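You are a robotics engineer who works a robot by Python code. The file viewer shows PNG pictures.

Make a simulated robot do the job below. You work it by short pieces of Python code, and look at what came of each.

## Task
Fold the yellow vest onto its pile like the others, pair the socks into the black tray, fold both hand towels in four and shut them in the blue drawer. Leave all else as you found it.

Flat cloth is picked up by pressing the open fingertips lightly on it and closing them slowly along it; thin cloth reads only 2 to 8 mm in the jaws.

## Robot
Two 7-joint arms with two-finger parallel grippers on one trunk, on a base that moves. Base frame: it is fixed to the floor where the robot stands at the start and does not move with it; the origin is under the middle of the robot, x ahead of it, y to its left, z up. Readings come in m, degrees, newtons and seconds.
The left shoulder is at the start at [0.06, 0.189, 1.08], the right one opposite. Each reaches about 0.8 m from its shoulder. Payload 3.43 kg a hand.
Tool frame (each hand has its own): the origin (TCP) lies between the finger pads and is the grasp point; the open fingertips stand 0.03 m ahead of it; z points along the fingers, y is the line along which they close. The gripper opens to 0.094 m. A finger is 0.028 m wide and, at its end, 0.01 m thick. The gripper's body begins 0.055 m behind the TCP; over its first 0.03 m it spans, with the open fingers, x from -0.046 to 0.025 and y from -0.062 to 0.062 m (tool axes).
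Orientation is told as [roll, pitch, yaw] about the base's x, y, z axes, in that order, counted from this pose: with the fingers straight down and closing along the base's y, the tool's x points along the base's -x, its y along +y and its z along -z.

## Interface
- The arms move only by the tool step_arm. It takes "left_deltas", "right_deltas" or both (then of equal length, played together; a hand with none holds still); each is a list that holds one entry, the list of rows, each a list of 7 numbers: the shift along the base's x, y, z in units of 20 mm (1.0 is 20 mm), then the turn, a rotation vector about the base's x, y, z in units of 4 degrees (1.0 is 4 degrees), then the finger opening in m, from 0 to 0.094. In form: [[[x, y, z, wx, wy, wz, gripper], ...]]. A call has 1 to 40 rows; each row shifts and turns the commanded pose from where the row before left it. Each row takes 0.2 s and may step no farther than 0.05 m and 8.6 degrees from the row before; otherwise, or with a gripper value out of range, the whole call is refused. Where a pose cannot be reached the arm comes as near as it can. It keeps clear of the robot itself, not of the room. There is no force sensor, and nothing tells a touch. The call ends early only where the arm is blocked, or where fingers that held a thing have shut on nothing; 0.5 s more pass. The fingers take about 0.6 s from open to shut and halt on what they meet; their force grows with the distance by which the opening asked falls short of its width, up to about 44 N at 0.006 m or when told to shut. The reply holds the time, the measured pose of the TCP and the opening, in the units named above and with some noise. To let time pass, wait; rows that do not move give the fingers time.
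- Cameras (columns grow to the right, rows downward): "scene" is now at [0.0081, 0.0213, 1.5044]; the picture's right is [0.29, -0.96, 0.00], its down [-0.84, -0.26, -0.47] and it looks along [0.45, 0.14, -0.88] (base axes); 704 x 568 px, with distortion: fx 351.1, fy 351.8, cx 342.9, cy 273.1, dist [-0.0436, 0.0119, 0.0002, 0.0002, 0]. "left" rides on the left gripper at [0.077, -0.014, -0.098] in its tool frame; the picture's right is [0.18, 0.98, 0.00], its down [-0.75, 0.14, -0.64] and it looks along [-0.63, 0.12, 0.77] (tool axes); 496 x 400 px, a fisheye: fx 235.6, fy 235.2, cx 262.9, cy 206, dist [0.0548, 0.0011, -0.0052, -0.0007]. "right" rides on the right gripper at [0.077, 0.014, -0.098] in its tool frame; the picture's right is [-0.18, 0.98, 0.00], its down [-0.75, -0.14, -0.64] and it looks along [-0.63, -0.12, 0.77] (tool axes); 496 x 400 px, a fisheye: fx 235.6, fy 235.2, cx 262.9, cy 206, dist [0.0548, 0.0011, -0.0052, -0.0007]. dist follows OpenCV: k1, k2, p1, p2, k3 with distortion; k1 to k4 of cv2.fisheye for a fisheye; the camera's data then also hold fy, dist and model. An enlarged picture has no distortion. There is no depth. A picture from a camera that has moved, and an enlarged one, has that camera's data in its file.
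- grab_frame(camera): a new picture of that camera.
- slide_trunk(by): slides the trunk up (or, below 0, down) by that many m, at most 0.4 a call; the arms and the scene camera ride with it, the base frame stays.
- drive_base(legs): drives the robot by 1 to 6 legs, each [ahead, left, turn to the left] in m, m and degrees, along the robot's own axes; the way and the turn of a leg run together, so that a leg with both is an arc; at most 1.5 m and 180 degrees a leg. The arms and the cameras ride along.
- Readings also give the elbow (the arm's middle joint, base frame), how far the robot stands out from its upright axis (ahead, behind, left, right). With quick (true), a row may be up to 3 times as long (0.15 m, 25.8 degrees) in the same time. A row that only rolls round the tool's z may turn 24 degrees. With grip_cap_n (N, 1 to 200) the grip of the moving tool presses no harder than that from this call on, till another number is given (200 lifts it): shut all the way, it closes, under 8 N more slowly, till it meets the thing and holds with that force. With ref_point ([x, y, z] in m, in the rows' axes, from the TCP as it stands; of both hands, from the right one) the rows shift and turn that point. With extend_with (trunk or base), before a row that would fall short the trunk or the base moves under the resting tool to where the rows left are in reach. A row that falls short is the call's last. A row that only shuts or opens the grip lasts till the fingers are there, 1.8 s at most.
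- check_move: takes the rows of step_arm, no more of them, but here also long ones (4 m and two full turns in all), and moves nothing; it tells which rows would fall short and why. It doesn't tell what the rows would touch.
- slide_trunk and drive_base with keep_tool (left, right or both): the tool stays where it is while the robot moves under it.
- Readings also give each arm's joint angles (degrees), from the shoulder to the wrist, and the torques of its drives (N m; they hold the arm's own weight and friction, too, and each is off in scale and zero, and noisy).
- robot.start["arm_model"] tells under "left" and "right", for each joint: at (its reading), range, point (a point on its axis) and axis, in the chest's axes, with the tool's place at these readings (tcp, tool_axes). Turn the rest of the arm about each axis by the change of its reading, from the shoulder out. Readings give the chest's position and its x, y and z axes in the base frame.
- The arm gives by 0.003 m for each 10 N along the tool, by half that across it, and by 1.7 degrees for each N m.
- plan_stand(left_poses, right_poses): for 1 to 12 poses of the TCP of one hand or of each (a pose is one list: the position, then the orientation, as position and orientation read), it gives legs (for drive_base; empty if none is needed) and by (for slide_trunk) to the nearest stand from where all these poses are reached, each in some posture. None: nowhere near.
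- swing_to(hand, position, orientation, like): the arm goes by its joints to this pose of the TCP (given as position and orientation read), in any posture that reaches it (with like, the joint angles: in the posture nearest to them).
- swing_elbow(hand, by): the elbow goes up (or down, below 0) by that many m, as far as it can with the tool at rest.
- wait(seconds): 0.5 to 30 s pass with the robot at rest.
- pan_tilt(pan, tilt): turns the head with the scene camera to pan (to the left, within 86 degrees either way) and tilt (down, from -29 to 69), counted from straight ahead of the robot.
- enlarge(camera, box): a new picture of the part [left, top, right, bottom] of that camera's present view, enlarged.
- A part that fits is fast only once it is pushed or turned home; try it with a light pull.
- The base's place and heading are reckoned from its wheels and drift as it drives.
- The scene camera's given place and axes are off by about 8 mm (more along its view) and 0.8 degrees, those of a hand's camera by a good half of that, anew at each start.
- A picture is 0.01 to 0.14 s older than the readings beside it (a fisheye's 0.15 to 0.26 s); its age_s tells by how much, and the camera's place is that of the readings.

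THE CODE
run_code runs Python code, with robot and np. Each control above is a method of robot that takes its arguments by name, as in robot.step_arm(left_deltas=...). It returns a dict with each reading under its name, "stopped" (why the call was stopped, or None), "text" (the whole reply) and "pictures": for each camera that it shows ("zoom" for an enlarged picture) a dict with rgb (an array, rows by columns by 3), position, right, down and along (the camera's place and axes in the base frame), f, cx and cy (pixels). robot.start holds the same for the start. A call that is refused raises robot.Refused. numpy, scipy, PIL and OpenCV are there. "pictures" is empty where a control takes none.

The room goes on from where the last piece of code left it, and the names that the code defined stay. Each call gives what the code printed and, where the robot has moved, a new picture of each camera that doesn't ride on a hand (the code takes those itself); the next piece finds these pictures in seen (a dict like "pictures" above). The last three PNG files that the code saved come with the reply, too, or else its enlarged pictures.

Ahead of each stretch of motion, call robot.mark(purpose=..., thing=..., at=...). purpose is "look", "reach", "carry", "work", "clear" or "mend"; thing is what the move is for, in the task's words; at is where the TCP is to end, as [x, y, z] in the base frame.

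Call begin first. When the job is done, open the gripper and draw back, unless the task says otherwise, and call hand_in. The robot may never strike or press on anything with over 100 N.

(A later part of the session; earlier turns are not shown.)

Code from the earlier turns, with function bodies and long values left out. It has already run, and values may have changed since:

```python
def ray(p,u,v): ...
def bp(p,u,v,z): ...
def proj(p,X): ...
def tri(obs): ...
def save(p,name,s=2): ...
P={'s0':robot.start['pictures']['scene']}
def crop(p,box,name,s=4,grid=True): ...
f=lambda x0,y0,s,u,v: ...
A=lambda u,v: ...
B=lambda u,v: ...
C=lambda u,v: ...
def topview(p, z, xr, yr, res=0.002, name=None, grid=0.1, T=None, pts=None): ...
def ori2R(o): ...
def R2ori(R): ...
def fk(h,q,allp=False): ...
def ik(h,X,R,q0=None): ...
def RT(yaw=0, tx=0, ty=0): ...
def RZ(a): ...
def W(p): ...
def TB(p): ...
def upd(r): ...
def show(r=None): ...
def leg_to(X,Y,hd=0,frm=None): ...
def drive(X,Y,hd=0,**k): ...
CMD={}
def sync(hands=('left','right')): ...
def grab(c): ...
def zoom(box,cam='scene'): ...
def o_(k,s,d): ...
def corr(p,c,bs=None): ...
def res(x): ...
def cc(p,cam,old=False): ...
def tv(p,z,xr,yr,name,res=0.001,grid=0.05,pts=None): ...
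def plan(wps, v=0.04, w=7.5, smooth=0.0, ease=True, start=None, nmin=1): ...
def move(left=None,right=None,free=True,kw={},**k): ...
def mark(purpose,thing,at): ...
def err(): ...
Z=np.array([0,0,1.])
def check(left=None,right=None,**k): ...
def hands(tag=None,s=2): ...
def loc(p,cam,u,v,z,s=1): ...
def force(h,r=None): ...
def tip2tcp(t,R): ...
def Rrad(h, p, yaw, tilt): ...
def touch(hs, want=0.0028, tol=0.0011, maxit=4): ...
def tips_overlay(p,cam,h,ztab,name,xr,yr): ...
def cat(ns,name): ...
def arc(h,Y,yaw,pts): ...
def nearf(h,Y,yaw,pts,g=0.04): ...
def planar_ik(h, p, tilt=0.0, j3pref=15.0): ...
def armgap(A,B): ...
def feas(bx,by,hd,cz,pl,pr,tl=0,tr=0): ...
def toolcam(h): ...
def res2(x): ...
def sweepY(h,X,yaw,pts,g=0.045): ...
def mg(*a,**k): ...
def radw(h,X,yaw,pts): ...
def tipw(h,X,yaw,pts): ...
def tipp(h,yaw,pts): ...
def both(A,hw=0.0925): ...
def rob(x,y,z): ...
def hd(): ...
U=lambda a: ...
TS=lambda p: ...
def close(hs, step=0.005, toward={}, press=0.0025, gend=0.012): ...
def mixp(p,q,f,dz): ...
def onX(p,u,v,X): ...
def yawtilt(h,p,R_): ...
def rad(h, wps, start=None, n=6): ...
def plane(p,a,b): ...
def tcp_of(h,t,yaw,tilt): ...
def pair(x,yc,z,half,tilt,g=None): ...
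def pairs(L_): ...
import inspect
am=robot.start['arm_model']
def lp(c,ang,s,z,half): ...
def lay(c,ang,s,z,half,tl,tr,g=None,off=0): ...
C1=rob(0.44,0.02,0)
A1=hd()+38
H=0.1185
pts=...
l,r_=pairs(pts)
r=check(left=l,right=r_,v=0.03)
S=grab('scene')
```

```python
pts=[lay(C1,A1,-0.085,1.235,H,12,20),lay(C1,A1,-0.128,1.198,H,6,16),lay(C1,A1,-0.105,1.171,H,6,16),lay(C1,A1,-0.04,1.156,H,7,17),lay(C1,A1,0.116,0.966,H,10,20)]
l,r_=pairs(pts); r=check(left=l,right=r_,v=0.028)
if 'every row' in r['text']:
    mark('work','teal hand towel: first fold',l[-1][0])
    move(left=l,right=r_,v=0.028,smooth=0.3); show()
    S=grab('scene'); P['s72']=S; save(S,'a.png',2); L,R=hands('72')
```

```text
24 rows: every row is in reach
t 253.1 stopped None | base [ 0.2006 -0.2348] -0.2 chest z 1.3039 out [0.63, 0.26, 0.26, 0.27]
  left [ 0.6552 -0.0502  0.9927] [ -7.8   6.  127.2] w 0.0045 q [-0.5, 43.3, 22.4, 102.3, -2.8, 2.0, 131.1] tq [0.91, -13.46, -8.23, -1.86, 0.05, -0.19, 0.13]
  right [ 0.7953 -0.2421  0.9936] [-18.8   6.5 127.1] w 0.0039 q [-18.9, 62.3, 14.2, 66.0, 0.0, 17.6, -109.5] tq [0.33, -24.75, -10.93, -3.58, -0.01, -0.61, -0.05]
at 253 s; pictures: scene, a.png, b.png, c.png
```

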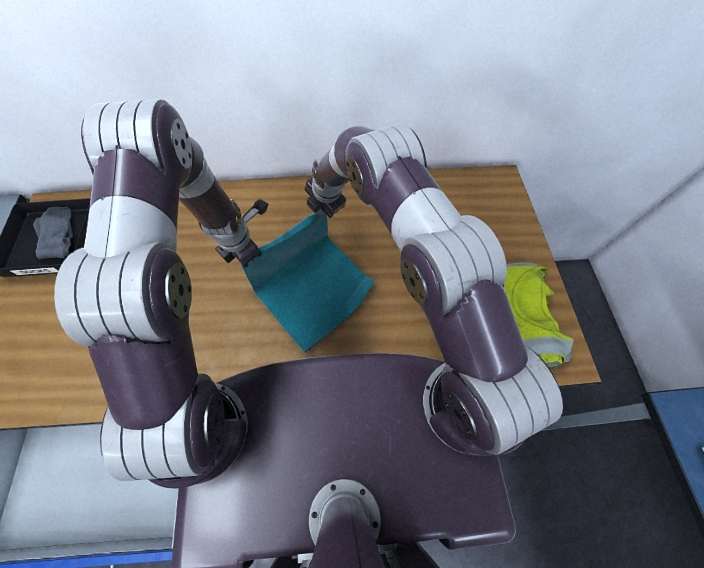

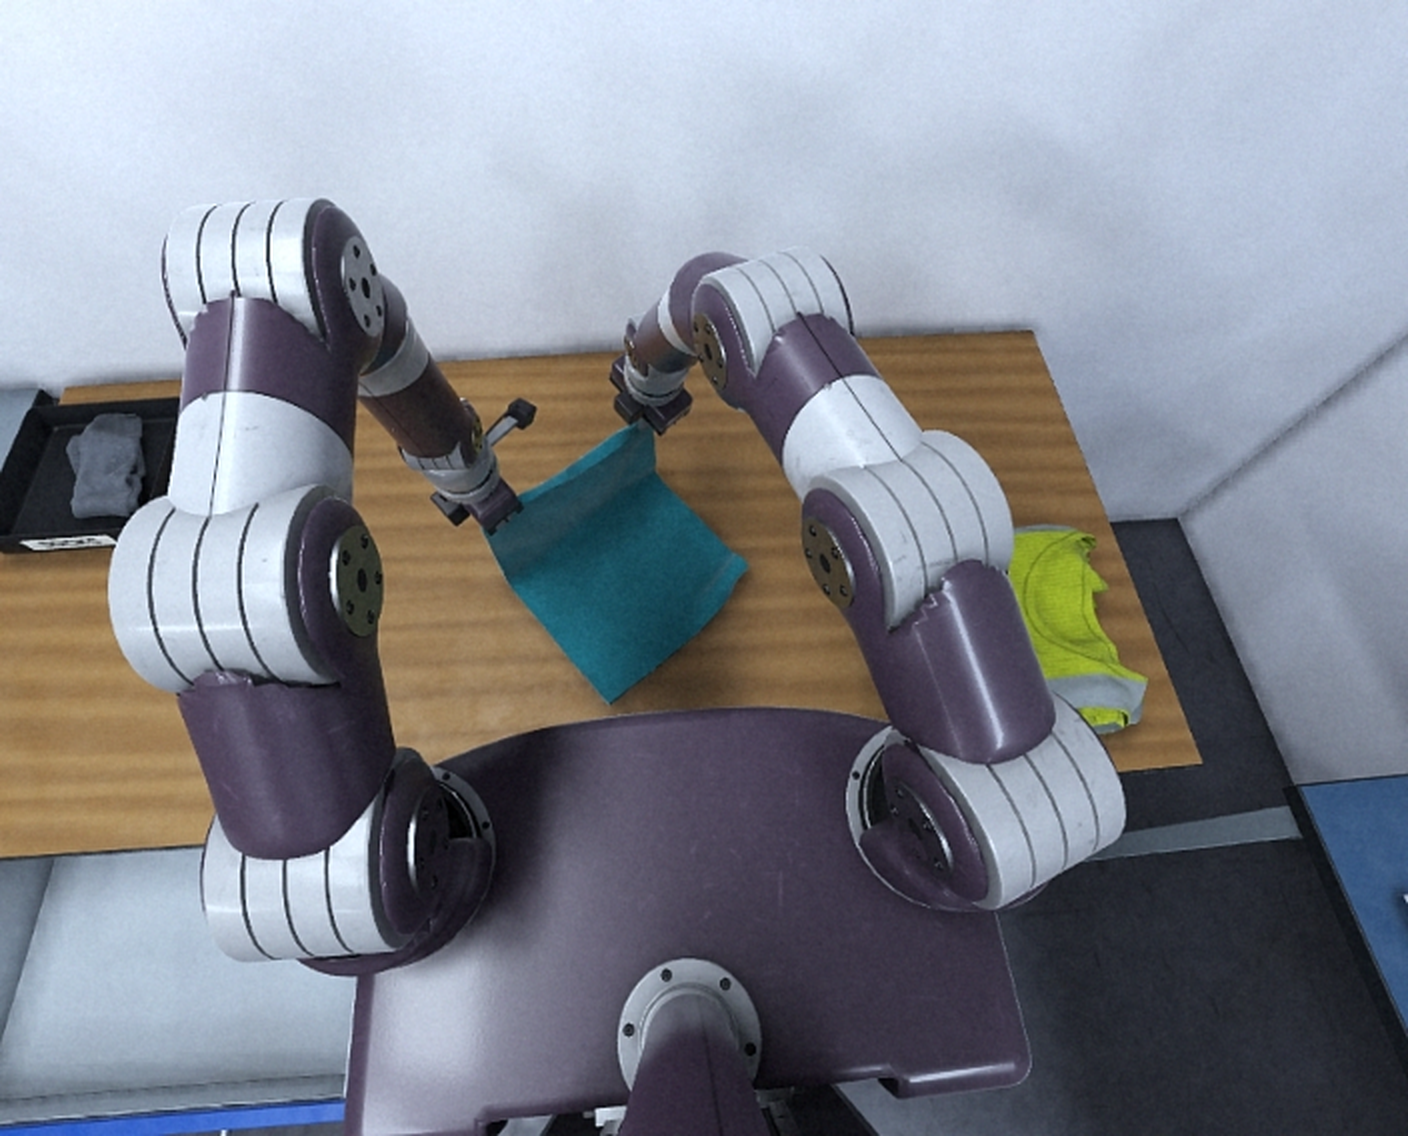

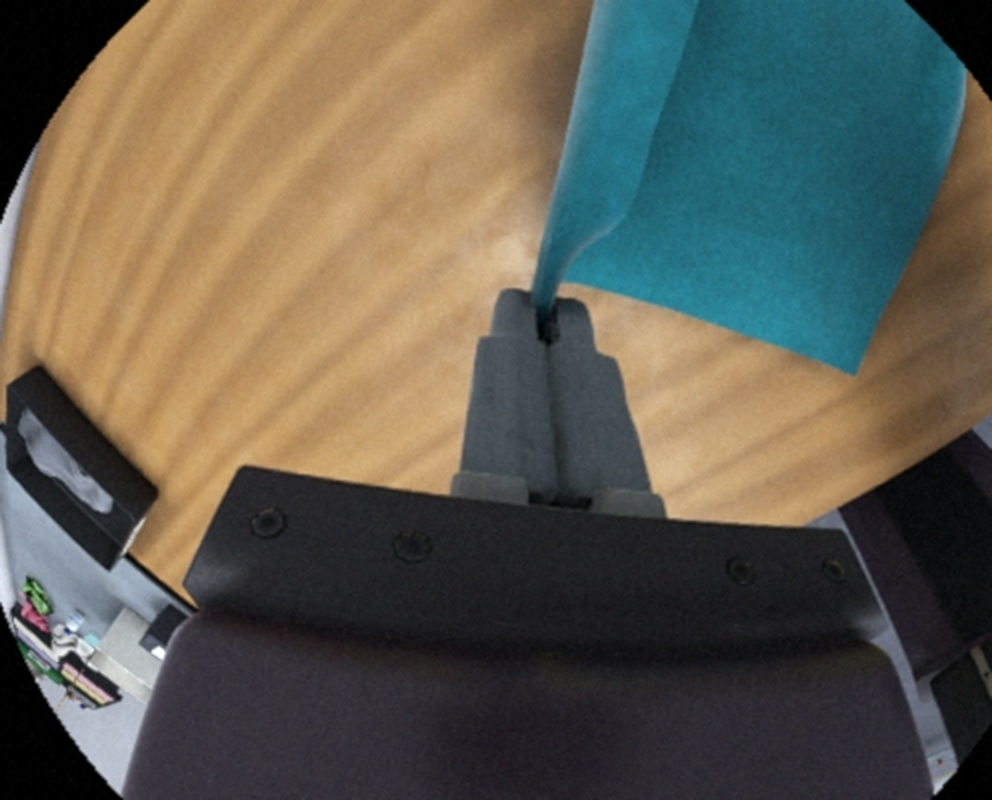

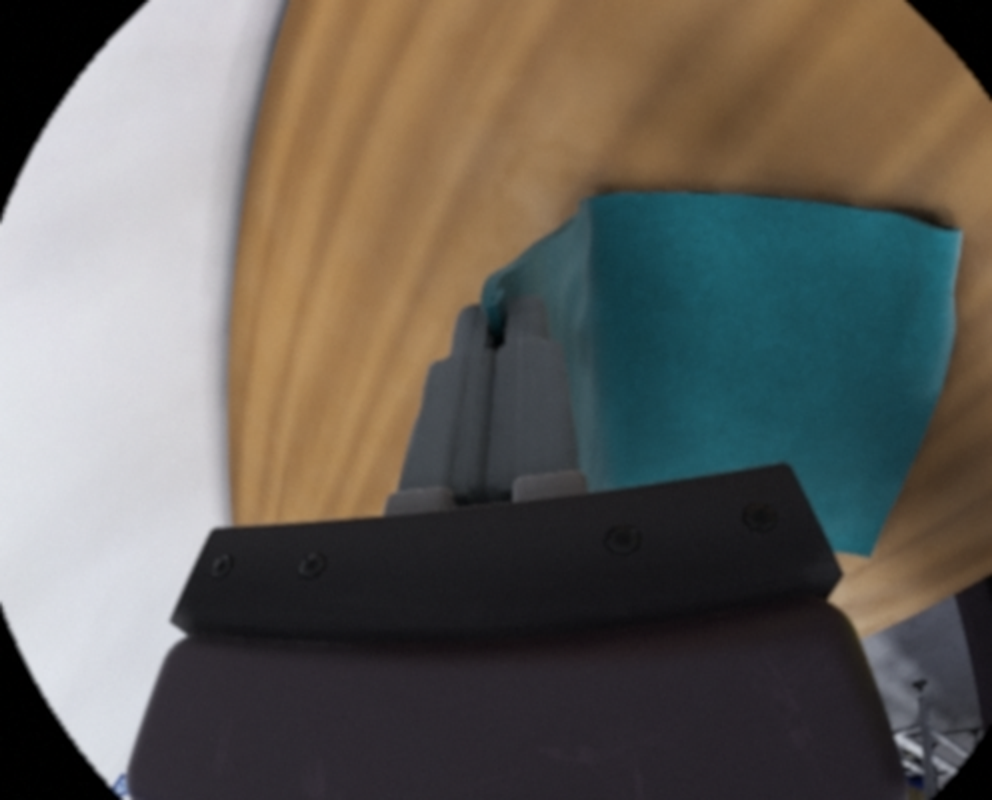

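```python
def sn(p,c=None,a=None):
    c=C1 if c is None else c; a=A1 if a is None else a
    d=np.array(p)-c; return np.round([d@U(a),d@U(a+90),p[2]],4)
print('scene',[sn(loc(S,'scene',u,v,0.803,2)) for u,v in ((611,703),(748,567),(697,636),(655,471),(512,585))])
print('left',[sn(loc(L,'left',u,v,0.803,2)) for u,v in ((856,375),(565,283),(965,80))])
print('right',[sn(loc(R,'right',u,v,0.803,2)) for u,v in ((961,231),(869,556),(590,198),(948,380))])
z=zoom((230,190,400,360)); P['z72']=z; save(z,'a.png',1.5)
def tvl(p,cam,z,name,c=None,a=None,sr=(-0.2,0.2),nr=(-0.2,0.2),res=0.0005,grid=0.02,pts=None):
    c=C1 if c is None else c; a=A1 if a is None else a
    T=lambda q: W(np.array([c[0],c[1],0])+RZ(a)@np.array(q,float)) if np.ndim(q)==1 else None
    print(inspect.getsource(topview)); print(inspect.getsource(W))
tvl(S,'scene',0.8,'b.png')
```

```text
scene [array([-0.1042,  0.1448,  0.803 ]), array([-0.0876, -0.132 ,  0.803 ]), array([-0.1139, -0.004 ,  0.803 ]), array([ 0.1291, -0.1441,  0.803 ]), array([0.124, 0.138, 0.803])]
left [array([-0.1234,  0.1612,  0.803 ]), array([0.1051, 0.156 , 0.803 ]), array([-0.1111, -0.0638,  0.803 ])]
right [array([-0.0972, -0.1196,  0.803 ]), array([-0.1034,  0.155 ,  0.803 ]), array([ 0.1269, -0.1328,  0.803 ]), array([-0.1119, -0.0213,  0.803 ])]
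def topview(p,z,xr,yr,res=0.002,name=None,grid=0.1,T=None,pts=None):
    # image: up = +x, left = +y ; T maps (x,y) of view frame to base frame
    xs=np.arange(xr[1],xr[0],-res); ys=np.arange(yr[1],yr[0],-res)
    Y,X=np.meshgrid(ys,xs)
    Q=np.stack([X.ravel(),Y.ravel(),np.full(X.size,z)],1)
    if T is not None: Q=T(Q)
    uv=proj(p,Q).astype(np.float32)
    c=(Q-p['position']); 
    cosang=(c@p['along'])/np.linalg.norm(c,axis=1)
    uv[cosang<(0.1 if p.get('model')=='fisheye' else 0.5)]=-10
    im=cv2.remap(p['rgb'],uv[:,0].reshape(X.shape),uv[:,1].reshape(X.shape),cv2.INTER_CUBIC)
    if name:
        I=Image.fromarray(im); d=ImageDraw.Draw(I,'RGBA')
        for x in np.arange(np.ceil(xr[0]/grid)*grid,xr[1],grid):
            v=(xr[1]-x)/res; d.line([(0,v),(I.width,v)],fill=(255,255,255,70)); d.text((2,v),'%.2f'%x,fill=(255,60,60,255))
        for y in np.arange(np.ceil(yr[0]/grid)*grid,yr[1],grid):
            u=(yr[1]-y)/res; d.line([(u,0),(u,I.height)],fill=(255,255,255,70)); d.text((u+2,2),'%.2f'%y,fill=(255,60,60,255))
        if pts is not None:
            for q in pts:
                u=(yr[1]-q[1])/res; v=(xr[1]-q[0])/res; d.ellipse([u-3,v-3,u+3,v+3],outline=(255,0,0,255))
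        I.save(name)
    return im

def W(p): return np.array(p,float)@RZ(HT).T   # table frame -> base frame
at 253 s; pictures: a.png
```

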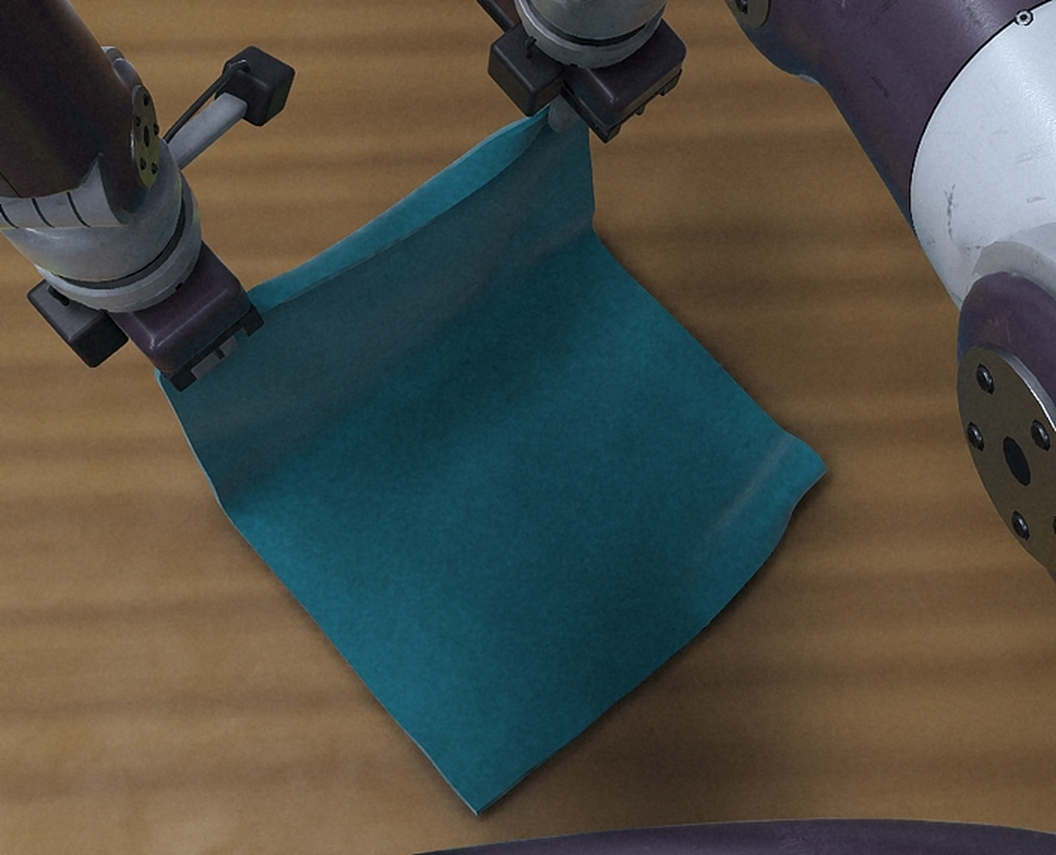

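```python
def t3(*a):
    o=tri([(cc(p,c),(u+0.5)/s-0.5,(v+0.5)/s-0.5) for p,c,u,v,s in a]); return o
o=t3((S,'scene',611,703,2),(L,'left',856,375,2),(R,'right',869,556,2)); print(o)
o2=t3((S,'scene',748,567,2),(R,'right',961,231,2)); print(o2)
for q in (o,o2):
    q=q[0] if isinstance(q,tuple) else q
    print(sn(TB(q)))
def tvl(p,cam,z,name,c=None,a=None,sr=(-0.2,0.2),nr=(-0.2,0.2),res=0.0005,grid=0.02,pts=None):
    c=C1 if c is None else c; a=A1 if a is None else a
    T=lambda Q: W(np.array([c[0],c[1],0])+np.array(Q,float)@RZ(a).T)
    return topview(cc(p,cam),z,sr,nr,res=res,name=name,grid=grid,T=T,pts=pts)
tvl(z,'scene',0.806,'a.png')
```

```text
(array([ 0.3578, -0.3391,  0.8144]), [np.float64(0.0041260724835690925), np.float64(0.008743088671498025), np.float64(0.00795401242664029)])
(array([ 0.4367, -0.6018,  0.8179]), [np.float64(0.002150096610644686), np.float64(0.002150096610644671)])
[-0.1056  0.1498  0.8144]
[-0.0906 -0.124   0.8179]
at 253 s; pictures: a.png
```

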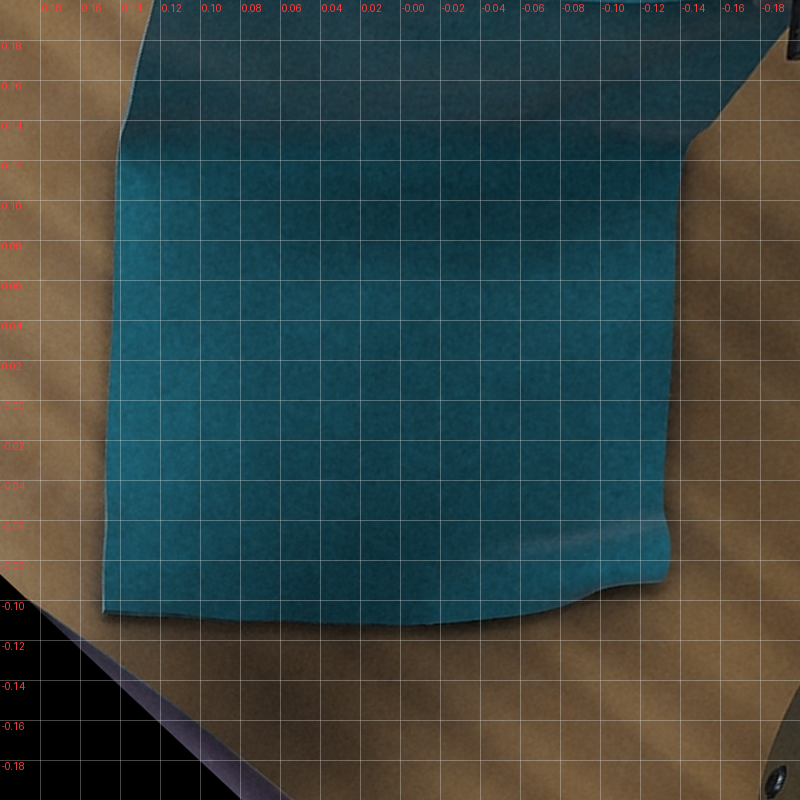

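```python
A2=A1-1.8; C2=C1+U(A1+90)*0.004
pts=[lay(C2,A1-0.5,0.04,0.955,H,7,15),lay(C2,A1-1.2,-0.03,0.915,H,4,9),lay(C2,A2,-0.072,0.868,H,1,3),lay(C2,A2,-0.091,0.834,H,0,0)]
l,r_=pairs(pts); r=check(left=l,right=r_,v=0.026)
if 'every row' in r['text']:
    mark('work','teal hand towel: first fold',l[-1][0])
    move(left=l,right=r_,v=0.026,smooth=0.5,free=False); show()
    S=grab('scene'); P['s73']=S; z=zoom((240,220,400,370)); P['z73']=z; save(z,'a.png',1.5); L,R=hands('73')
```

```text
12 rows: every row is in reach
t 257.2 stopped None | base [ 0.2006 -0.2348] -0.2 chest z 1.304 out [0.49, 0.26, 0.28, 0.26]
  left [ 0.4948 -0.1699  0.8618] [ -0.3  -0.3 126. ] w 0.0045 q [-27.8, 51.2, 49.5, 88.3, 3.0, -9.0, 151.0] tq [0.44, -11.34, -5.84, 0.12, 0.03, 0.16, 0.07]
  right [ 0.6343 -0.3619  0.8636] [  0.2   0.1 126.4] w 0.0039 q [-9.7, 65.2, 26.8, 78.4, -1.2, 9.7, -115.7] tq [0.44, -20.66, -7.58, -1.66, 0.03, 0.23, 0.08]
at 257 s; pictures: scene, a.png, b.png, c.png
```

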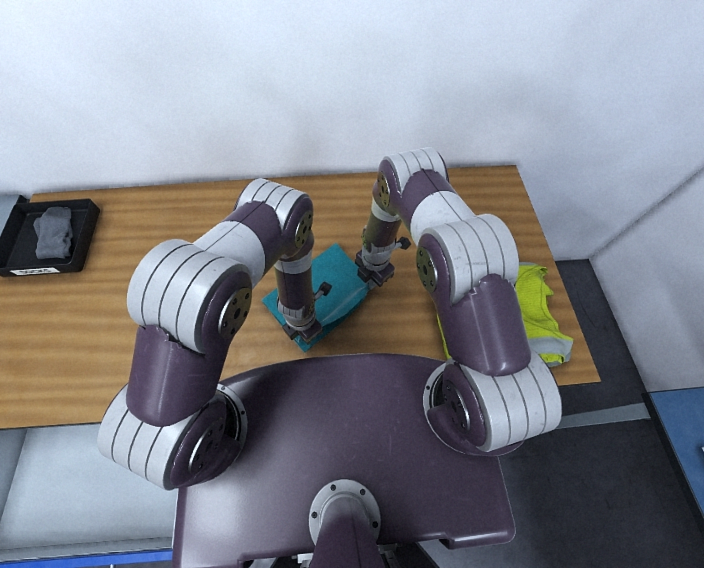

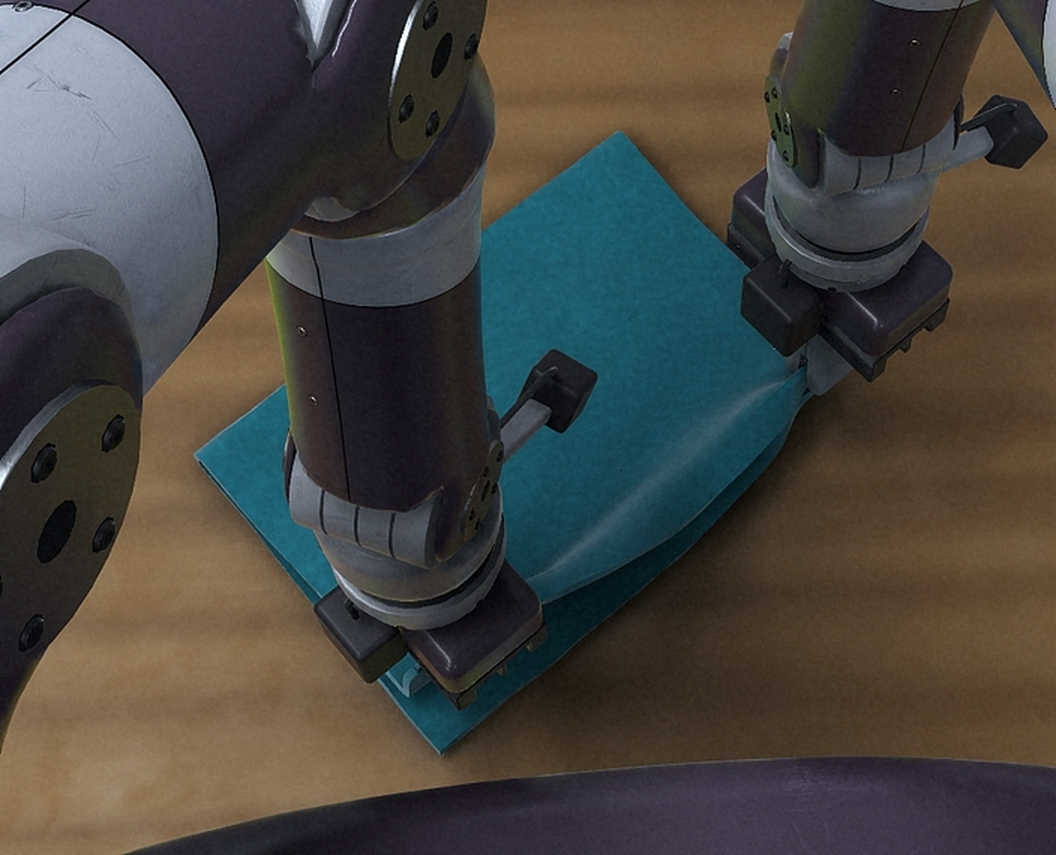

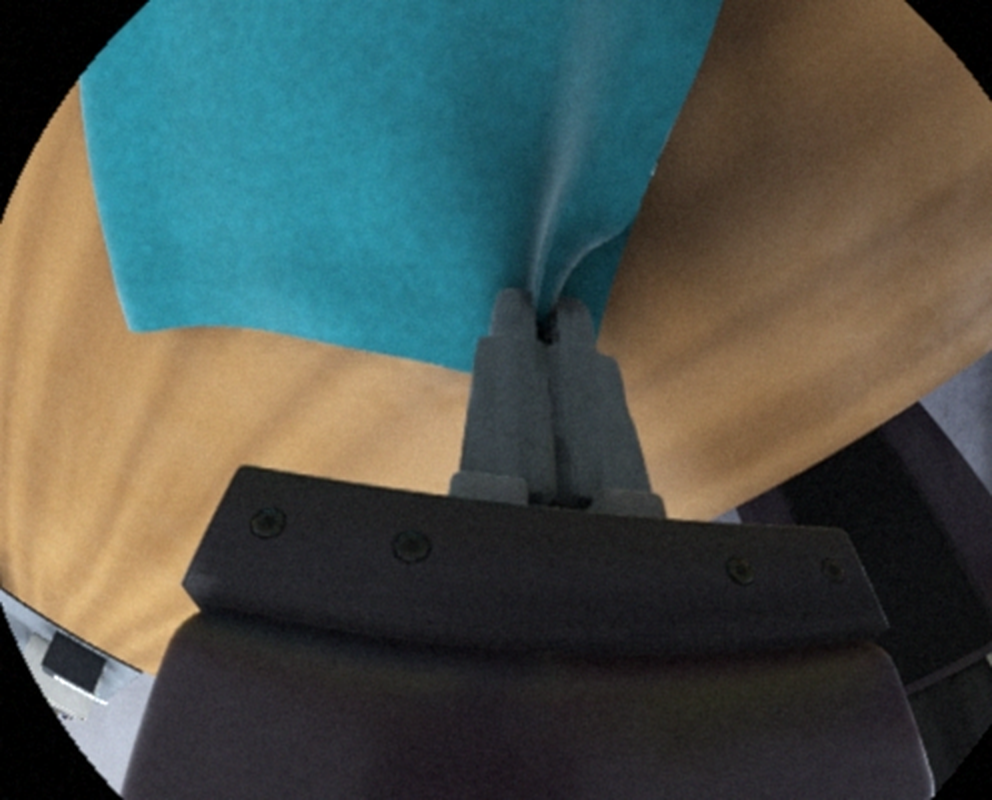

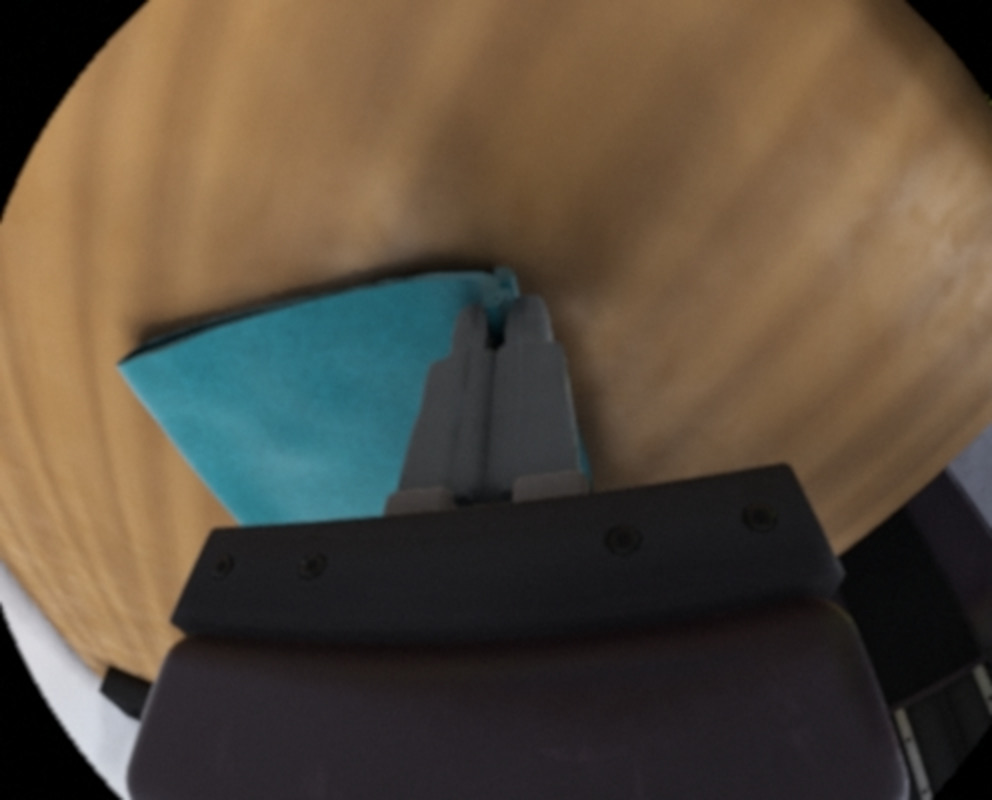

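```python
print('scene z',[sn(loc(z,'scene',u,v,zz,1.5),C2,A2) for u,v,zz in ((196,456,0.815),(619,131,0.815),(441,753,0.806),(688,549,0.806),(680,533,0.835),(413,695,0.825))])
print('L',[sn(loc(L,'left',u,v,zz,2),C2,A2) for u,v,zz in ((131,331,0.815),(598,335,0.806),(630,230,0.806),(720,5,0.835),(640,210,0.835),(470,372,0.806))])
print('R',[sn(loc(R,'right',u,v,zz,2),C2,A2) for u,v,zz in ((119,364,0.815),(510,270,0.83),(430,272,0.82))])
for h in ('left','right'): print(h,sn(CMD[h][0]+0.03*CMD[h][1][:,2],C2,A2))
tvl(z,'scene',0.808,'a.png',C2,A2)
zl=zoom((200,60,400,220),'left'); save(zl,'b.png',1.3)
zr=zoom((150,90,350,250),'right'); save(zr,'c.png',1.3)
```

```text
scene z [array([0.0821, 0.1407, 0.815 ]), array([ 0.0881, -0.1413,  0.815 ]), array([-0.1117,  0.1411,  0.806 ]), array([-0.1124, -0.0126,  0.806 ]), array([-0.1115, -0.0074,  0.835 ]), array([-0.0869,  0.1358,  0.825 ])]
L [array([0.0764, 0.1577, 0.815 ]), array([-0.1183,  0.1346,  0.806 ]), array([-0.1174,  0.0923,  0.806 ]), array([-0.1138,  0.0218,  0.835 ]), array([-0.1099,  0.0776,  0.835 ]), array([-0.0732,  0.1614,  0.806 ])]
R [array([ 0.0972, -0.1304,  0.815 ]), array([-0.0934, -0.1355,  0.83  ]), array([-0.0666, -0.1359,  0.82  ])]
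left [-0.091   0.1185  0.8325]
right [-0.091  -0.1185  0.8355]
at 257 s; pictures: a.png, b.png, c.png
```

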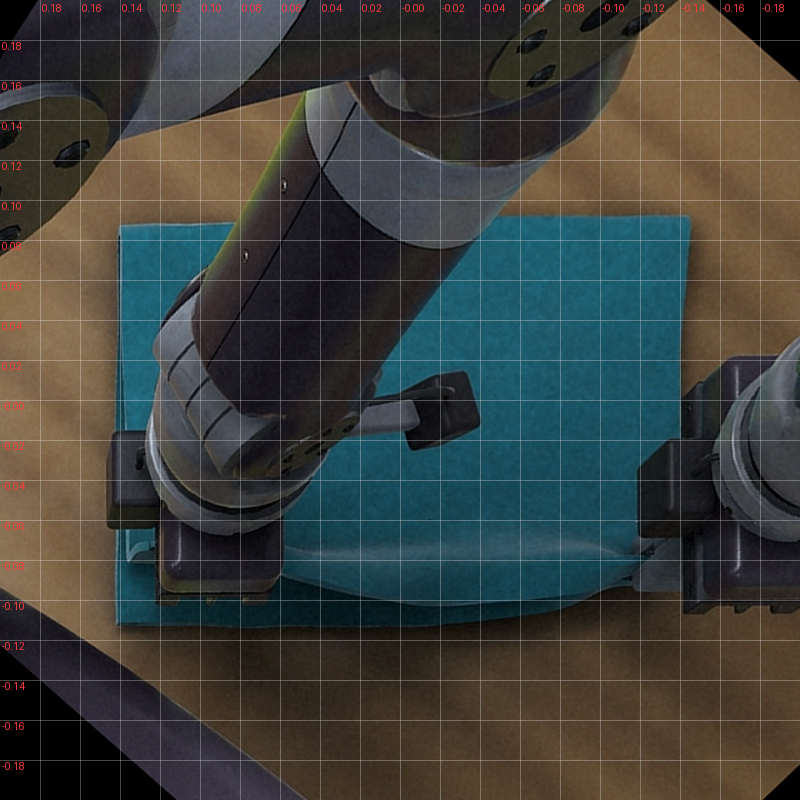

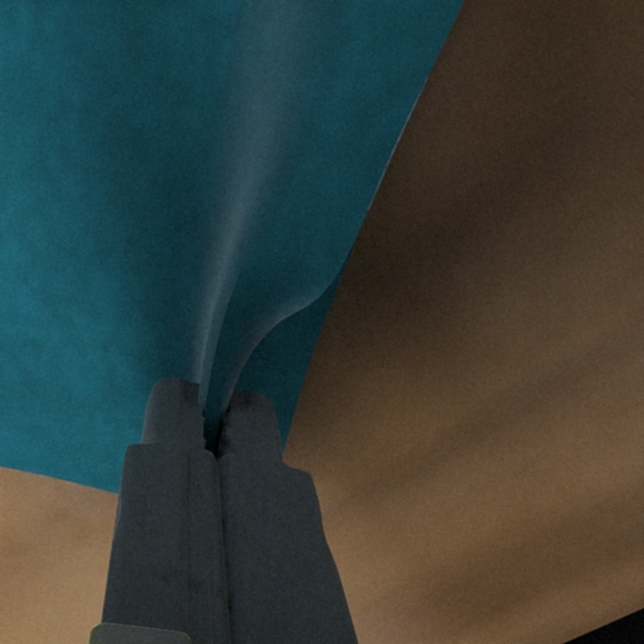

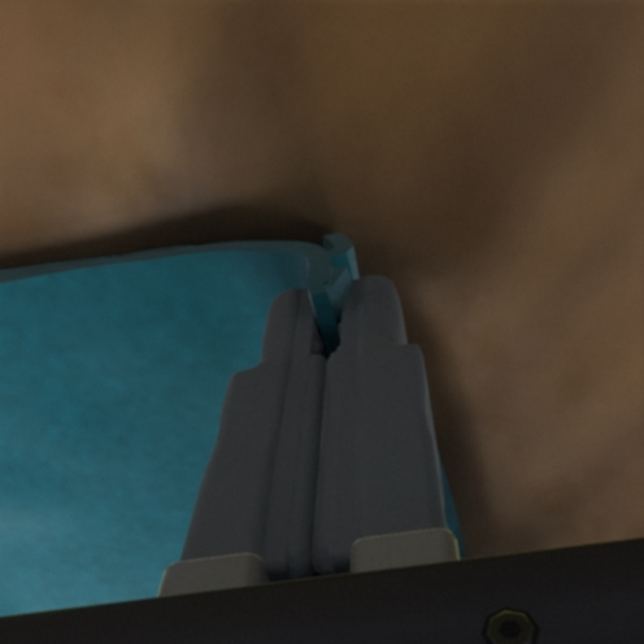

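```python
def at(s,n,z,c=None,a=None):
    c=C2 if c is None else c; a=A2 if a is None else a
    return np.array([c[0],c[1],0])+U(a)*s+U(a+90)*n+Z*z
p1=lay(C2,A2,-0.089,0.819,H,0,0)
l,r_=pairs([p1]); move(left=l,right=r_,v=0.015,free=False)
mark('clear','teal hand towel',at(-0.089,0,0.89))
move(left=[(None,None,0.03)],right=[(None,None,0.03)],free=False,nmin=3)
lw=rad('left',[(at(-0.092,0.1185,0.885),A2+90,0,0.04),(at(0.0,0.105,0.90),A2+55,0,0.06),(at(0.06,0.05,0.90),A2+20,0,0.07),(at(0.064,0.0,0.885),A2,0,0.07)])
rw=rad('right',[(at(-0.092,-0.1185,0.885),A2+90,0,0.04),(at(-0.10,-0.09,0.90),A2+55,0,0.06),(at(-0.10,-0.04,0.90),A2+20,0,0.07),(at(-0.091,0.0,0.885),A2,0,0.07)])
r=check(left=lw,right=rw,v=0.035)
if 'every row' in r['text']:
    mark('reach','teal hand towel: midline',at(-0.0135,0,0.885))
    move(left=lw,right=rw,v=0.035,smooth=0.5,free=False); show()
S=grab('scene'); P['s74']=S; z=zoom((240,220,400,370)); P['z74']=z; save(z,'a.png',1.5); L,R=hands('74')
```

```text
15 rows: every row is in reach
t 263.0 stopped None | base [ 0.2006 -0.2348] -0.2 chest z 1.3076 out [0.55, 0.26, 0.27, 0.28]
  left [ 0.6905 -0.175   0.8842] [ 0.2 -0.1 35.9] w 0.0693 q [-16.6, 70.1, 21.2, 64.7, -0.7, 24.0, 53.3] tq [0.74, -16.05, -9.01, -2.65, 0.1, 0.02, 0.08]
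  right [ 0.5649 -0.2655  0.8829] [ 0.3  0.1 36.3] w 0.069 q [-27.5, 59.8, 28.7, 88.7, 4.0, 2.8, -13.0] tq [0.09, -19.79, -6.98, -1.04, 0.05, 0.24, 0.12]
at 263 s; pictures: scene, a.png, b.png, c.png
```

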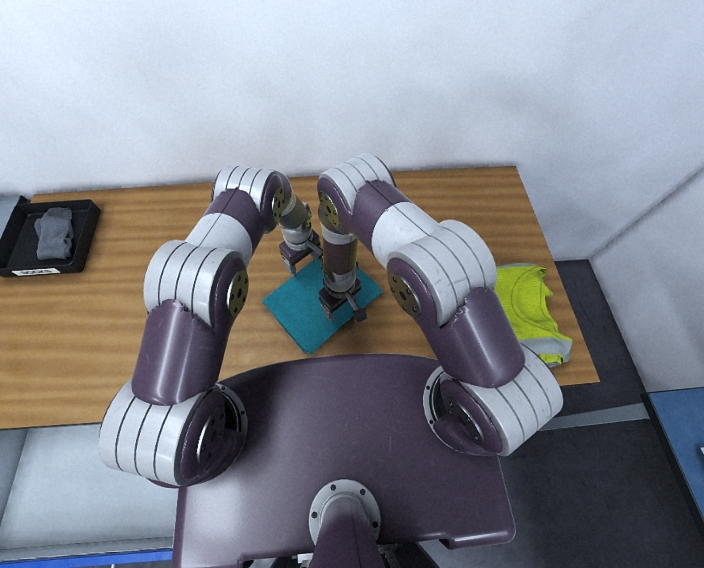

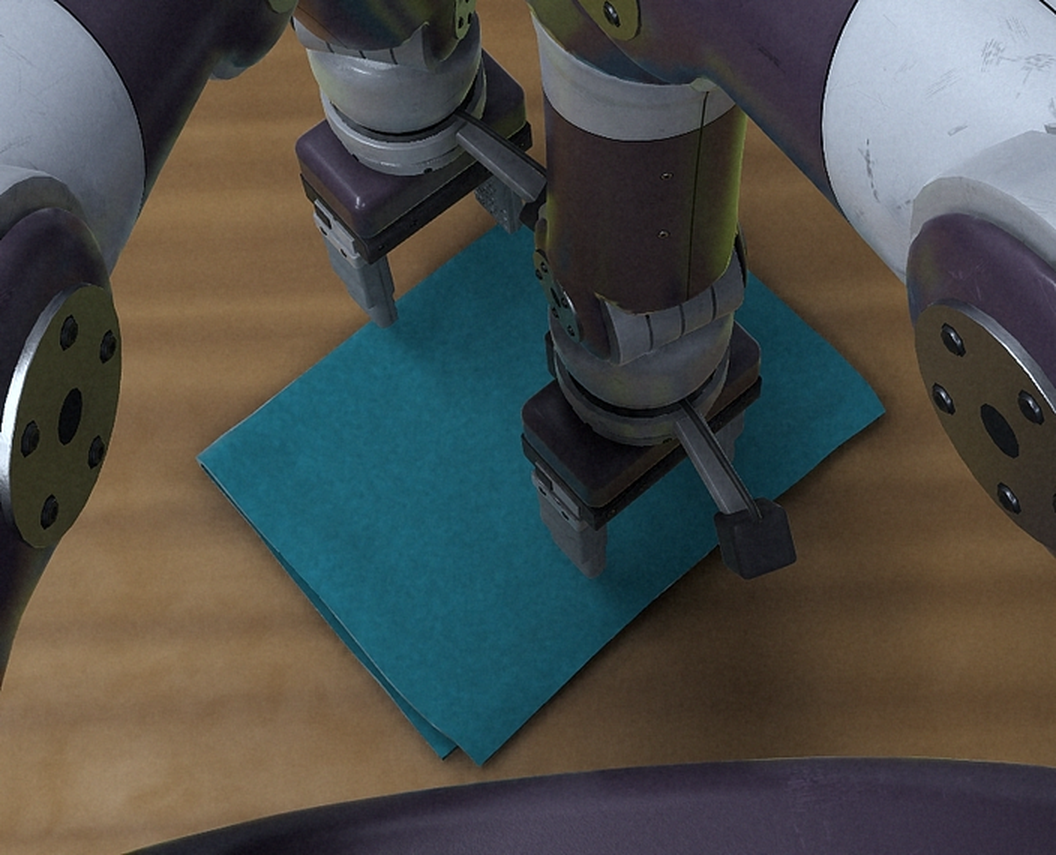

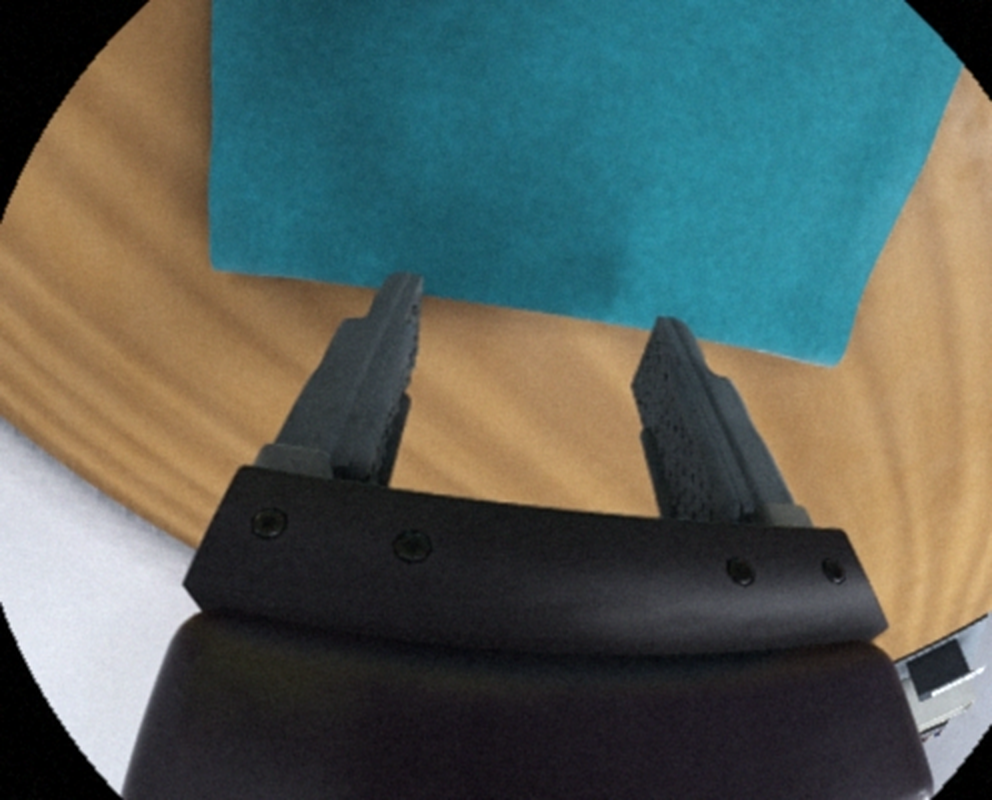

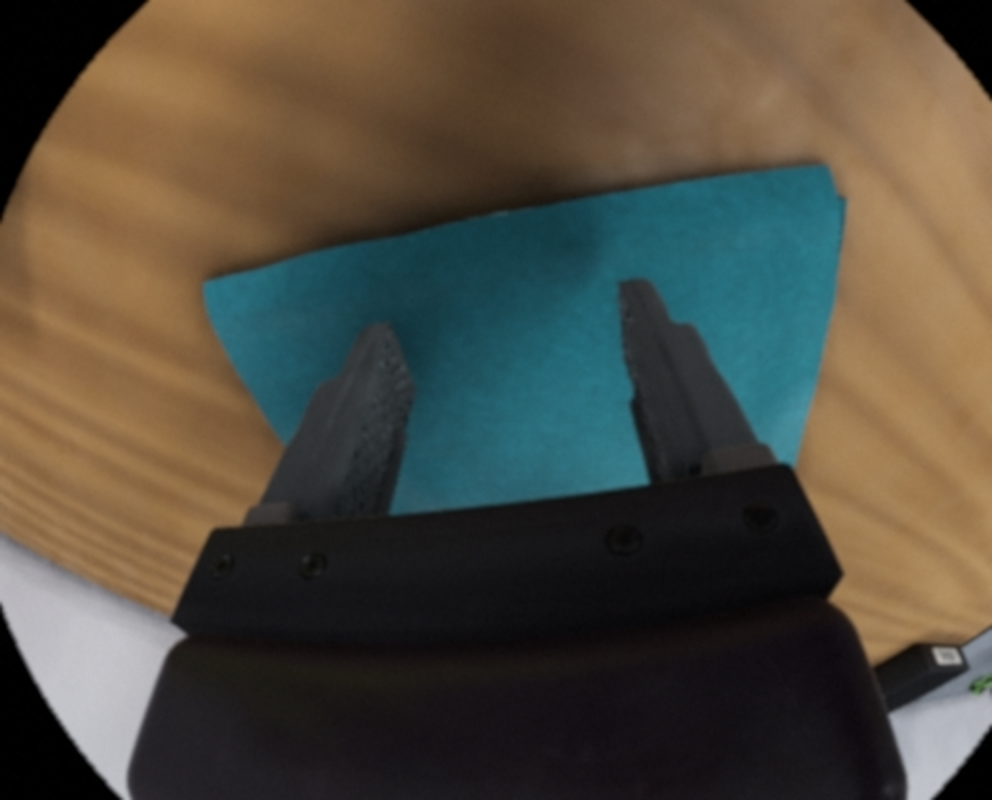

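```python
print('scene z',[sn(loc(z,'scene',u,v,zz,1.5),C2,A2) for u,v,zz in ((198,458,0.815),(443,759,0.806),(482,766,0.81),(886,410,0.812),(690,570,0.81))])
print('L',[sn(loc(L,'left',u,v,zz,2),C2,A2) for u,v,zz in ((214,267,0.815),(838,366,0.815),(520,308,0.815))])
print('R',[sn(loc(R,'right',u,v,zz,2),C2,A2) for u,v,zz in ((204,283,0.812),(827,165,0.81),(846,198,0.806),(500,213,0.81))])
tvl(z,'scene',0.81,'a.png',C2,A2)
tvl(L,'left',0.812,'b.png',C2,A2); tvl(R,'right',0.812,'c.png',C2,A2)
print(err())
```

```text
scene z [array([0.0826, 0.1404, 0.815 ]), array([-0.1132,  0.1419,  0.806 ]), array([-0.1287,  0.1307,  0.81  ]), array([-0.1231, -0.1368,  0.812 ]), array([-0.1208, -0.0059,  0.81  ])]
L [array([ 0.0814, -0.1298,  0.815 ]), array([0.0786, 0.1549, 0.815 ]), array([ 0.0829, -0.0013,  0.815 ])]
R [array([-0.1213, -0.1319,  0.812 ]), array([-0.1234,  0.129 ,  0.81  ]), array([-0.1085,  0.1423,  0.806 ]), array([-0.1173,  0.0009,  0.81  ])]
{'left': array([ 0.6,  0.6, -0.8]), 'right': array([ 0.3,  1.2, -2.1])}
at 263 s; pictures: a.png, b.png, c.png
```

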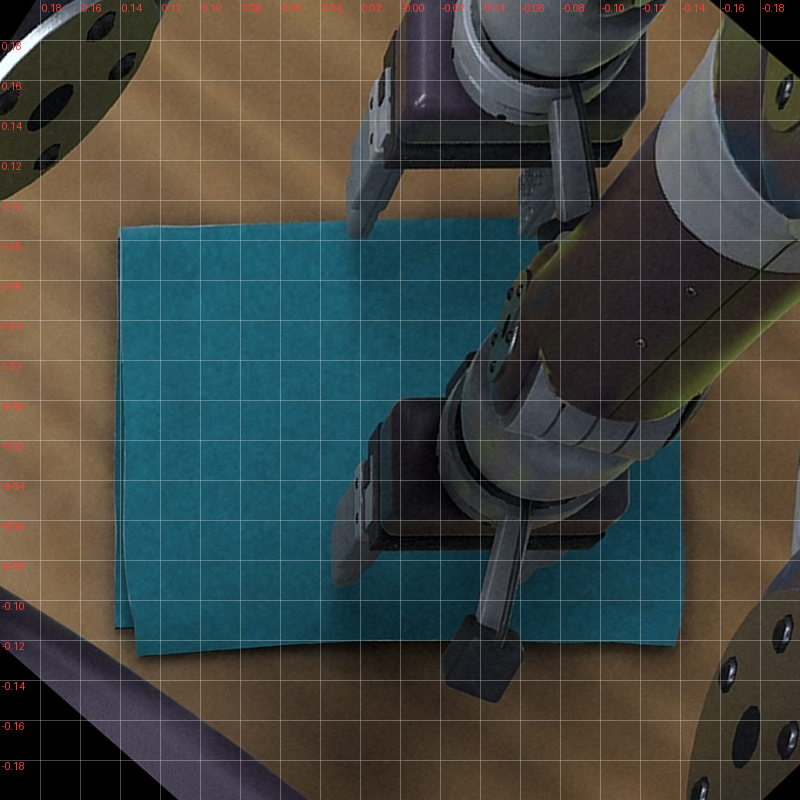

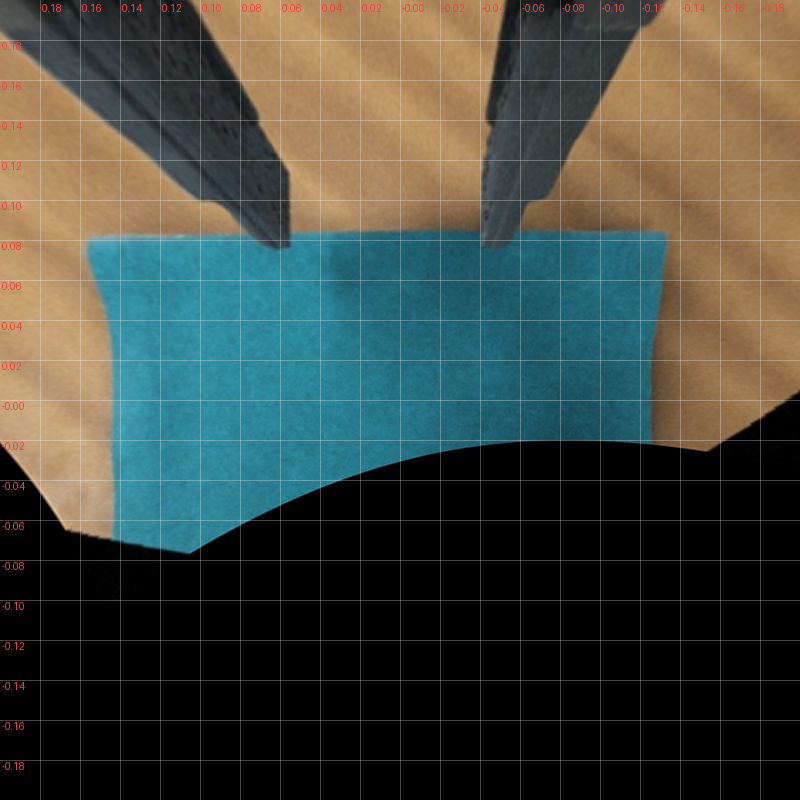

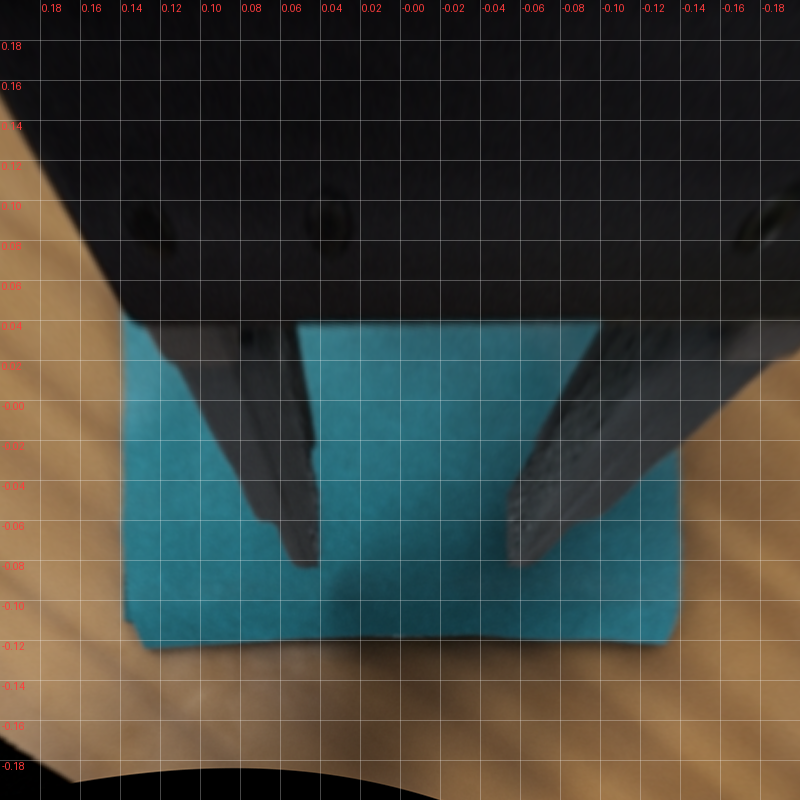

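```python
lw=rad('left',[(at(0.061,0.009,0.85),A2,0,0.07),(at(0.061,0.009,0.830),A2,0,0.07)])
rw=rad('right',[(at(-0.091,0.001,0.852),A2,0,0.07),(at(-0.091,0.001,0.833),A2,0,0.07)])
r=check(left=lw,right=rw,v=0.018)
if 'every row' in r['text']:
    mark('reach','teal hand towel: midline',at(-0.015,0.005,0.831))
    move(left=lw,right=rw,v=0.018,free=False)
    touch(['left','right'])
    close(['left','right'])
    show()
S=grab('scene'); P['s75']=S; z=zoom((240,220,400,370)); P['z75']=z; save(z,'a.png',1.5); L,R=hands('75')
```

```text
5 rows: every row is in reach
  give mm {'left': np.float64(3.0), 'right': np.float64(3.9)} z {'left': 0.833, 'right': 0.8369}
closed {'left': 0.0093, 'right': 0.0108} None {'left': array([0.7, 0.6, 4. ]), 'right': array([0.7, 1.4, 4.9])}
t 267.8 stopped None | base [ 0.2005 -0.2349] -0.2 chest z 1.3077 out [0.54, 0.26, 0.27, 0.28]
  left [ 0.683  -0.1694  0.834 ] [-0.2 -0.3 36. ] w 0.0093 q [-16.0, 79.4, 20.4, 58.0, -0.4, 22.0, 52.6] tq [1.2, -10.87, -6.14, -1.93, -0.13, -0.3, -0.01]
  right [ 0.5647 -0.2644  0.8379] [ 0.1 -0.3 36.6] w 0.0108 q [-27.6, 68.9, 27.8, 81.3, 3.7, 1.7, -13.0] tq [-0.28, -9.51, -3.12, -0.03, 0.14, 0.08, 0.33]
at 268 s; pictures: scene, a.png, b.png, c.png
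```

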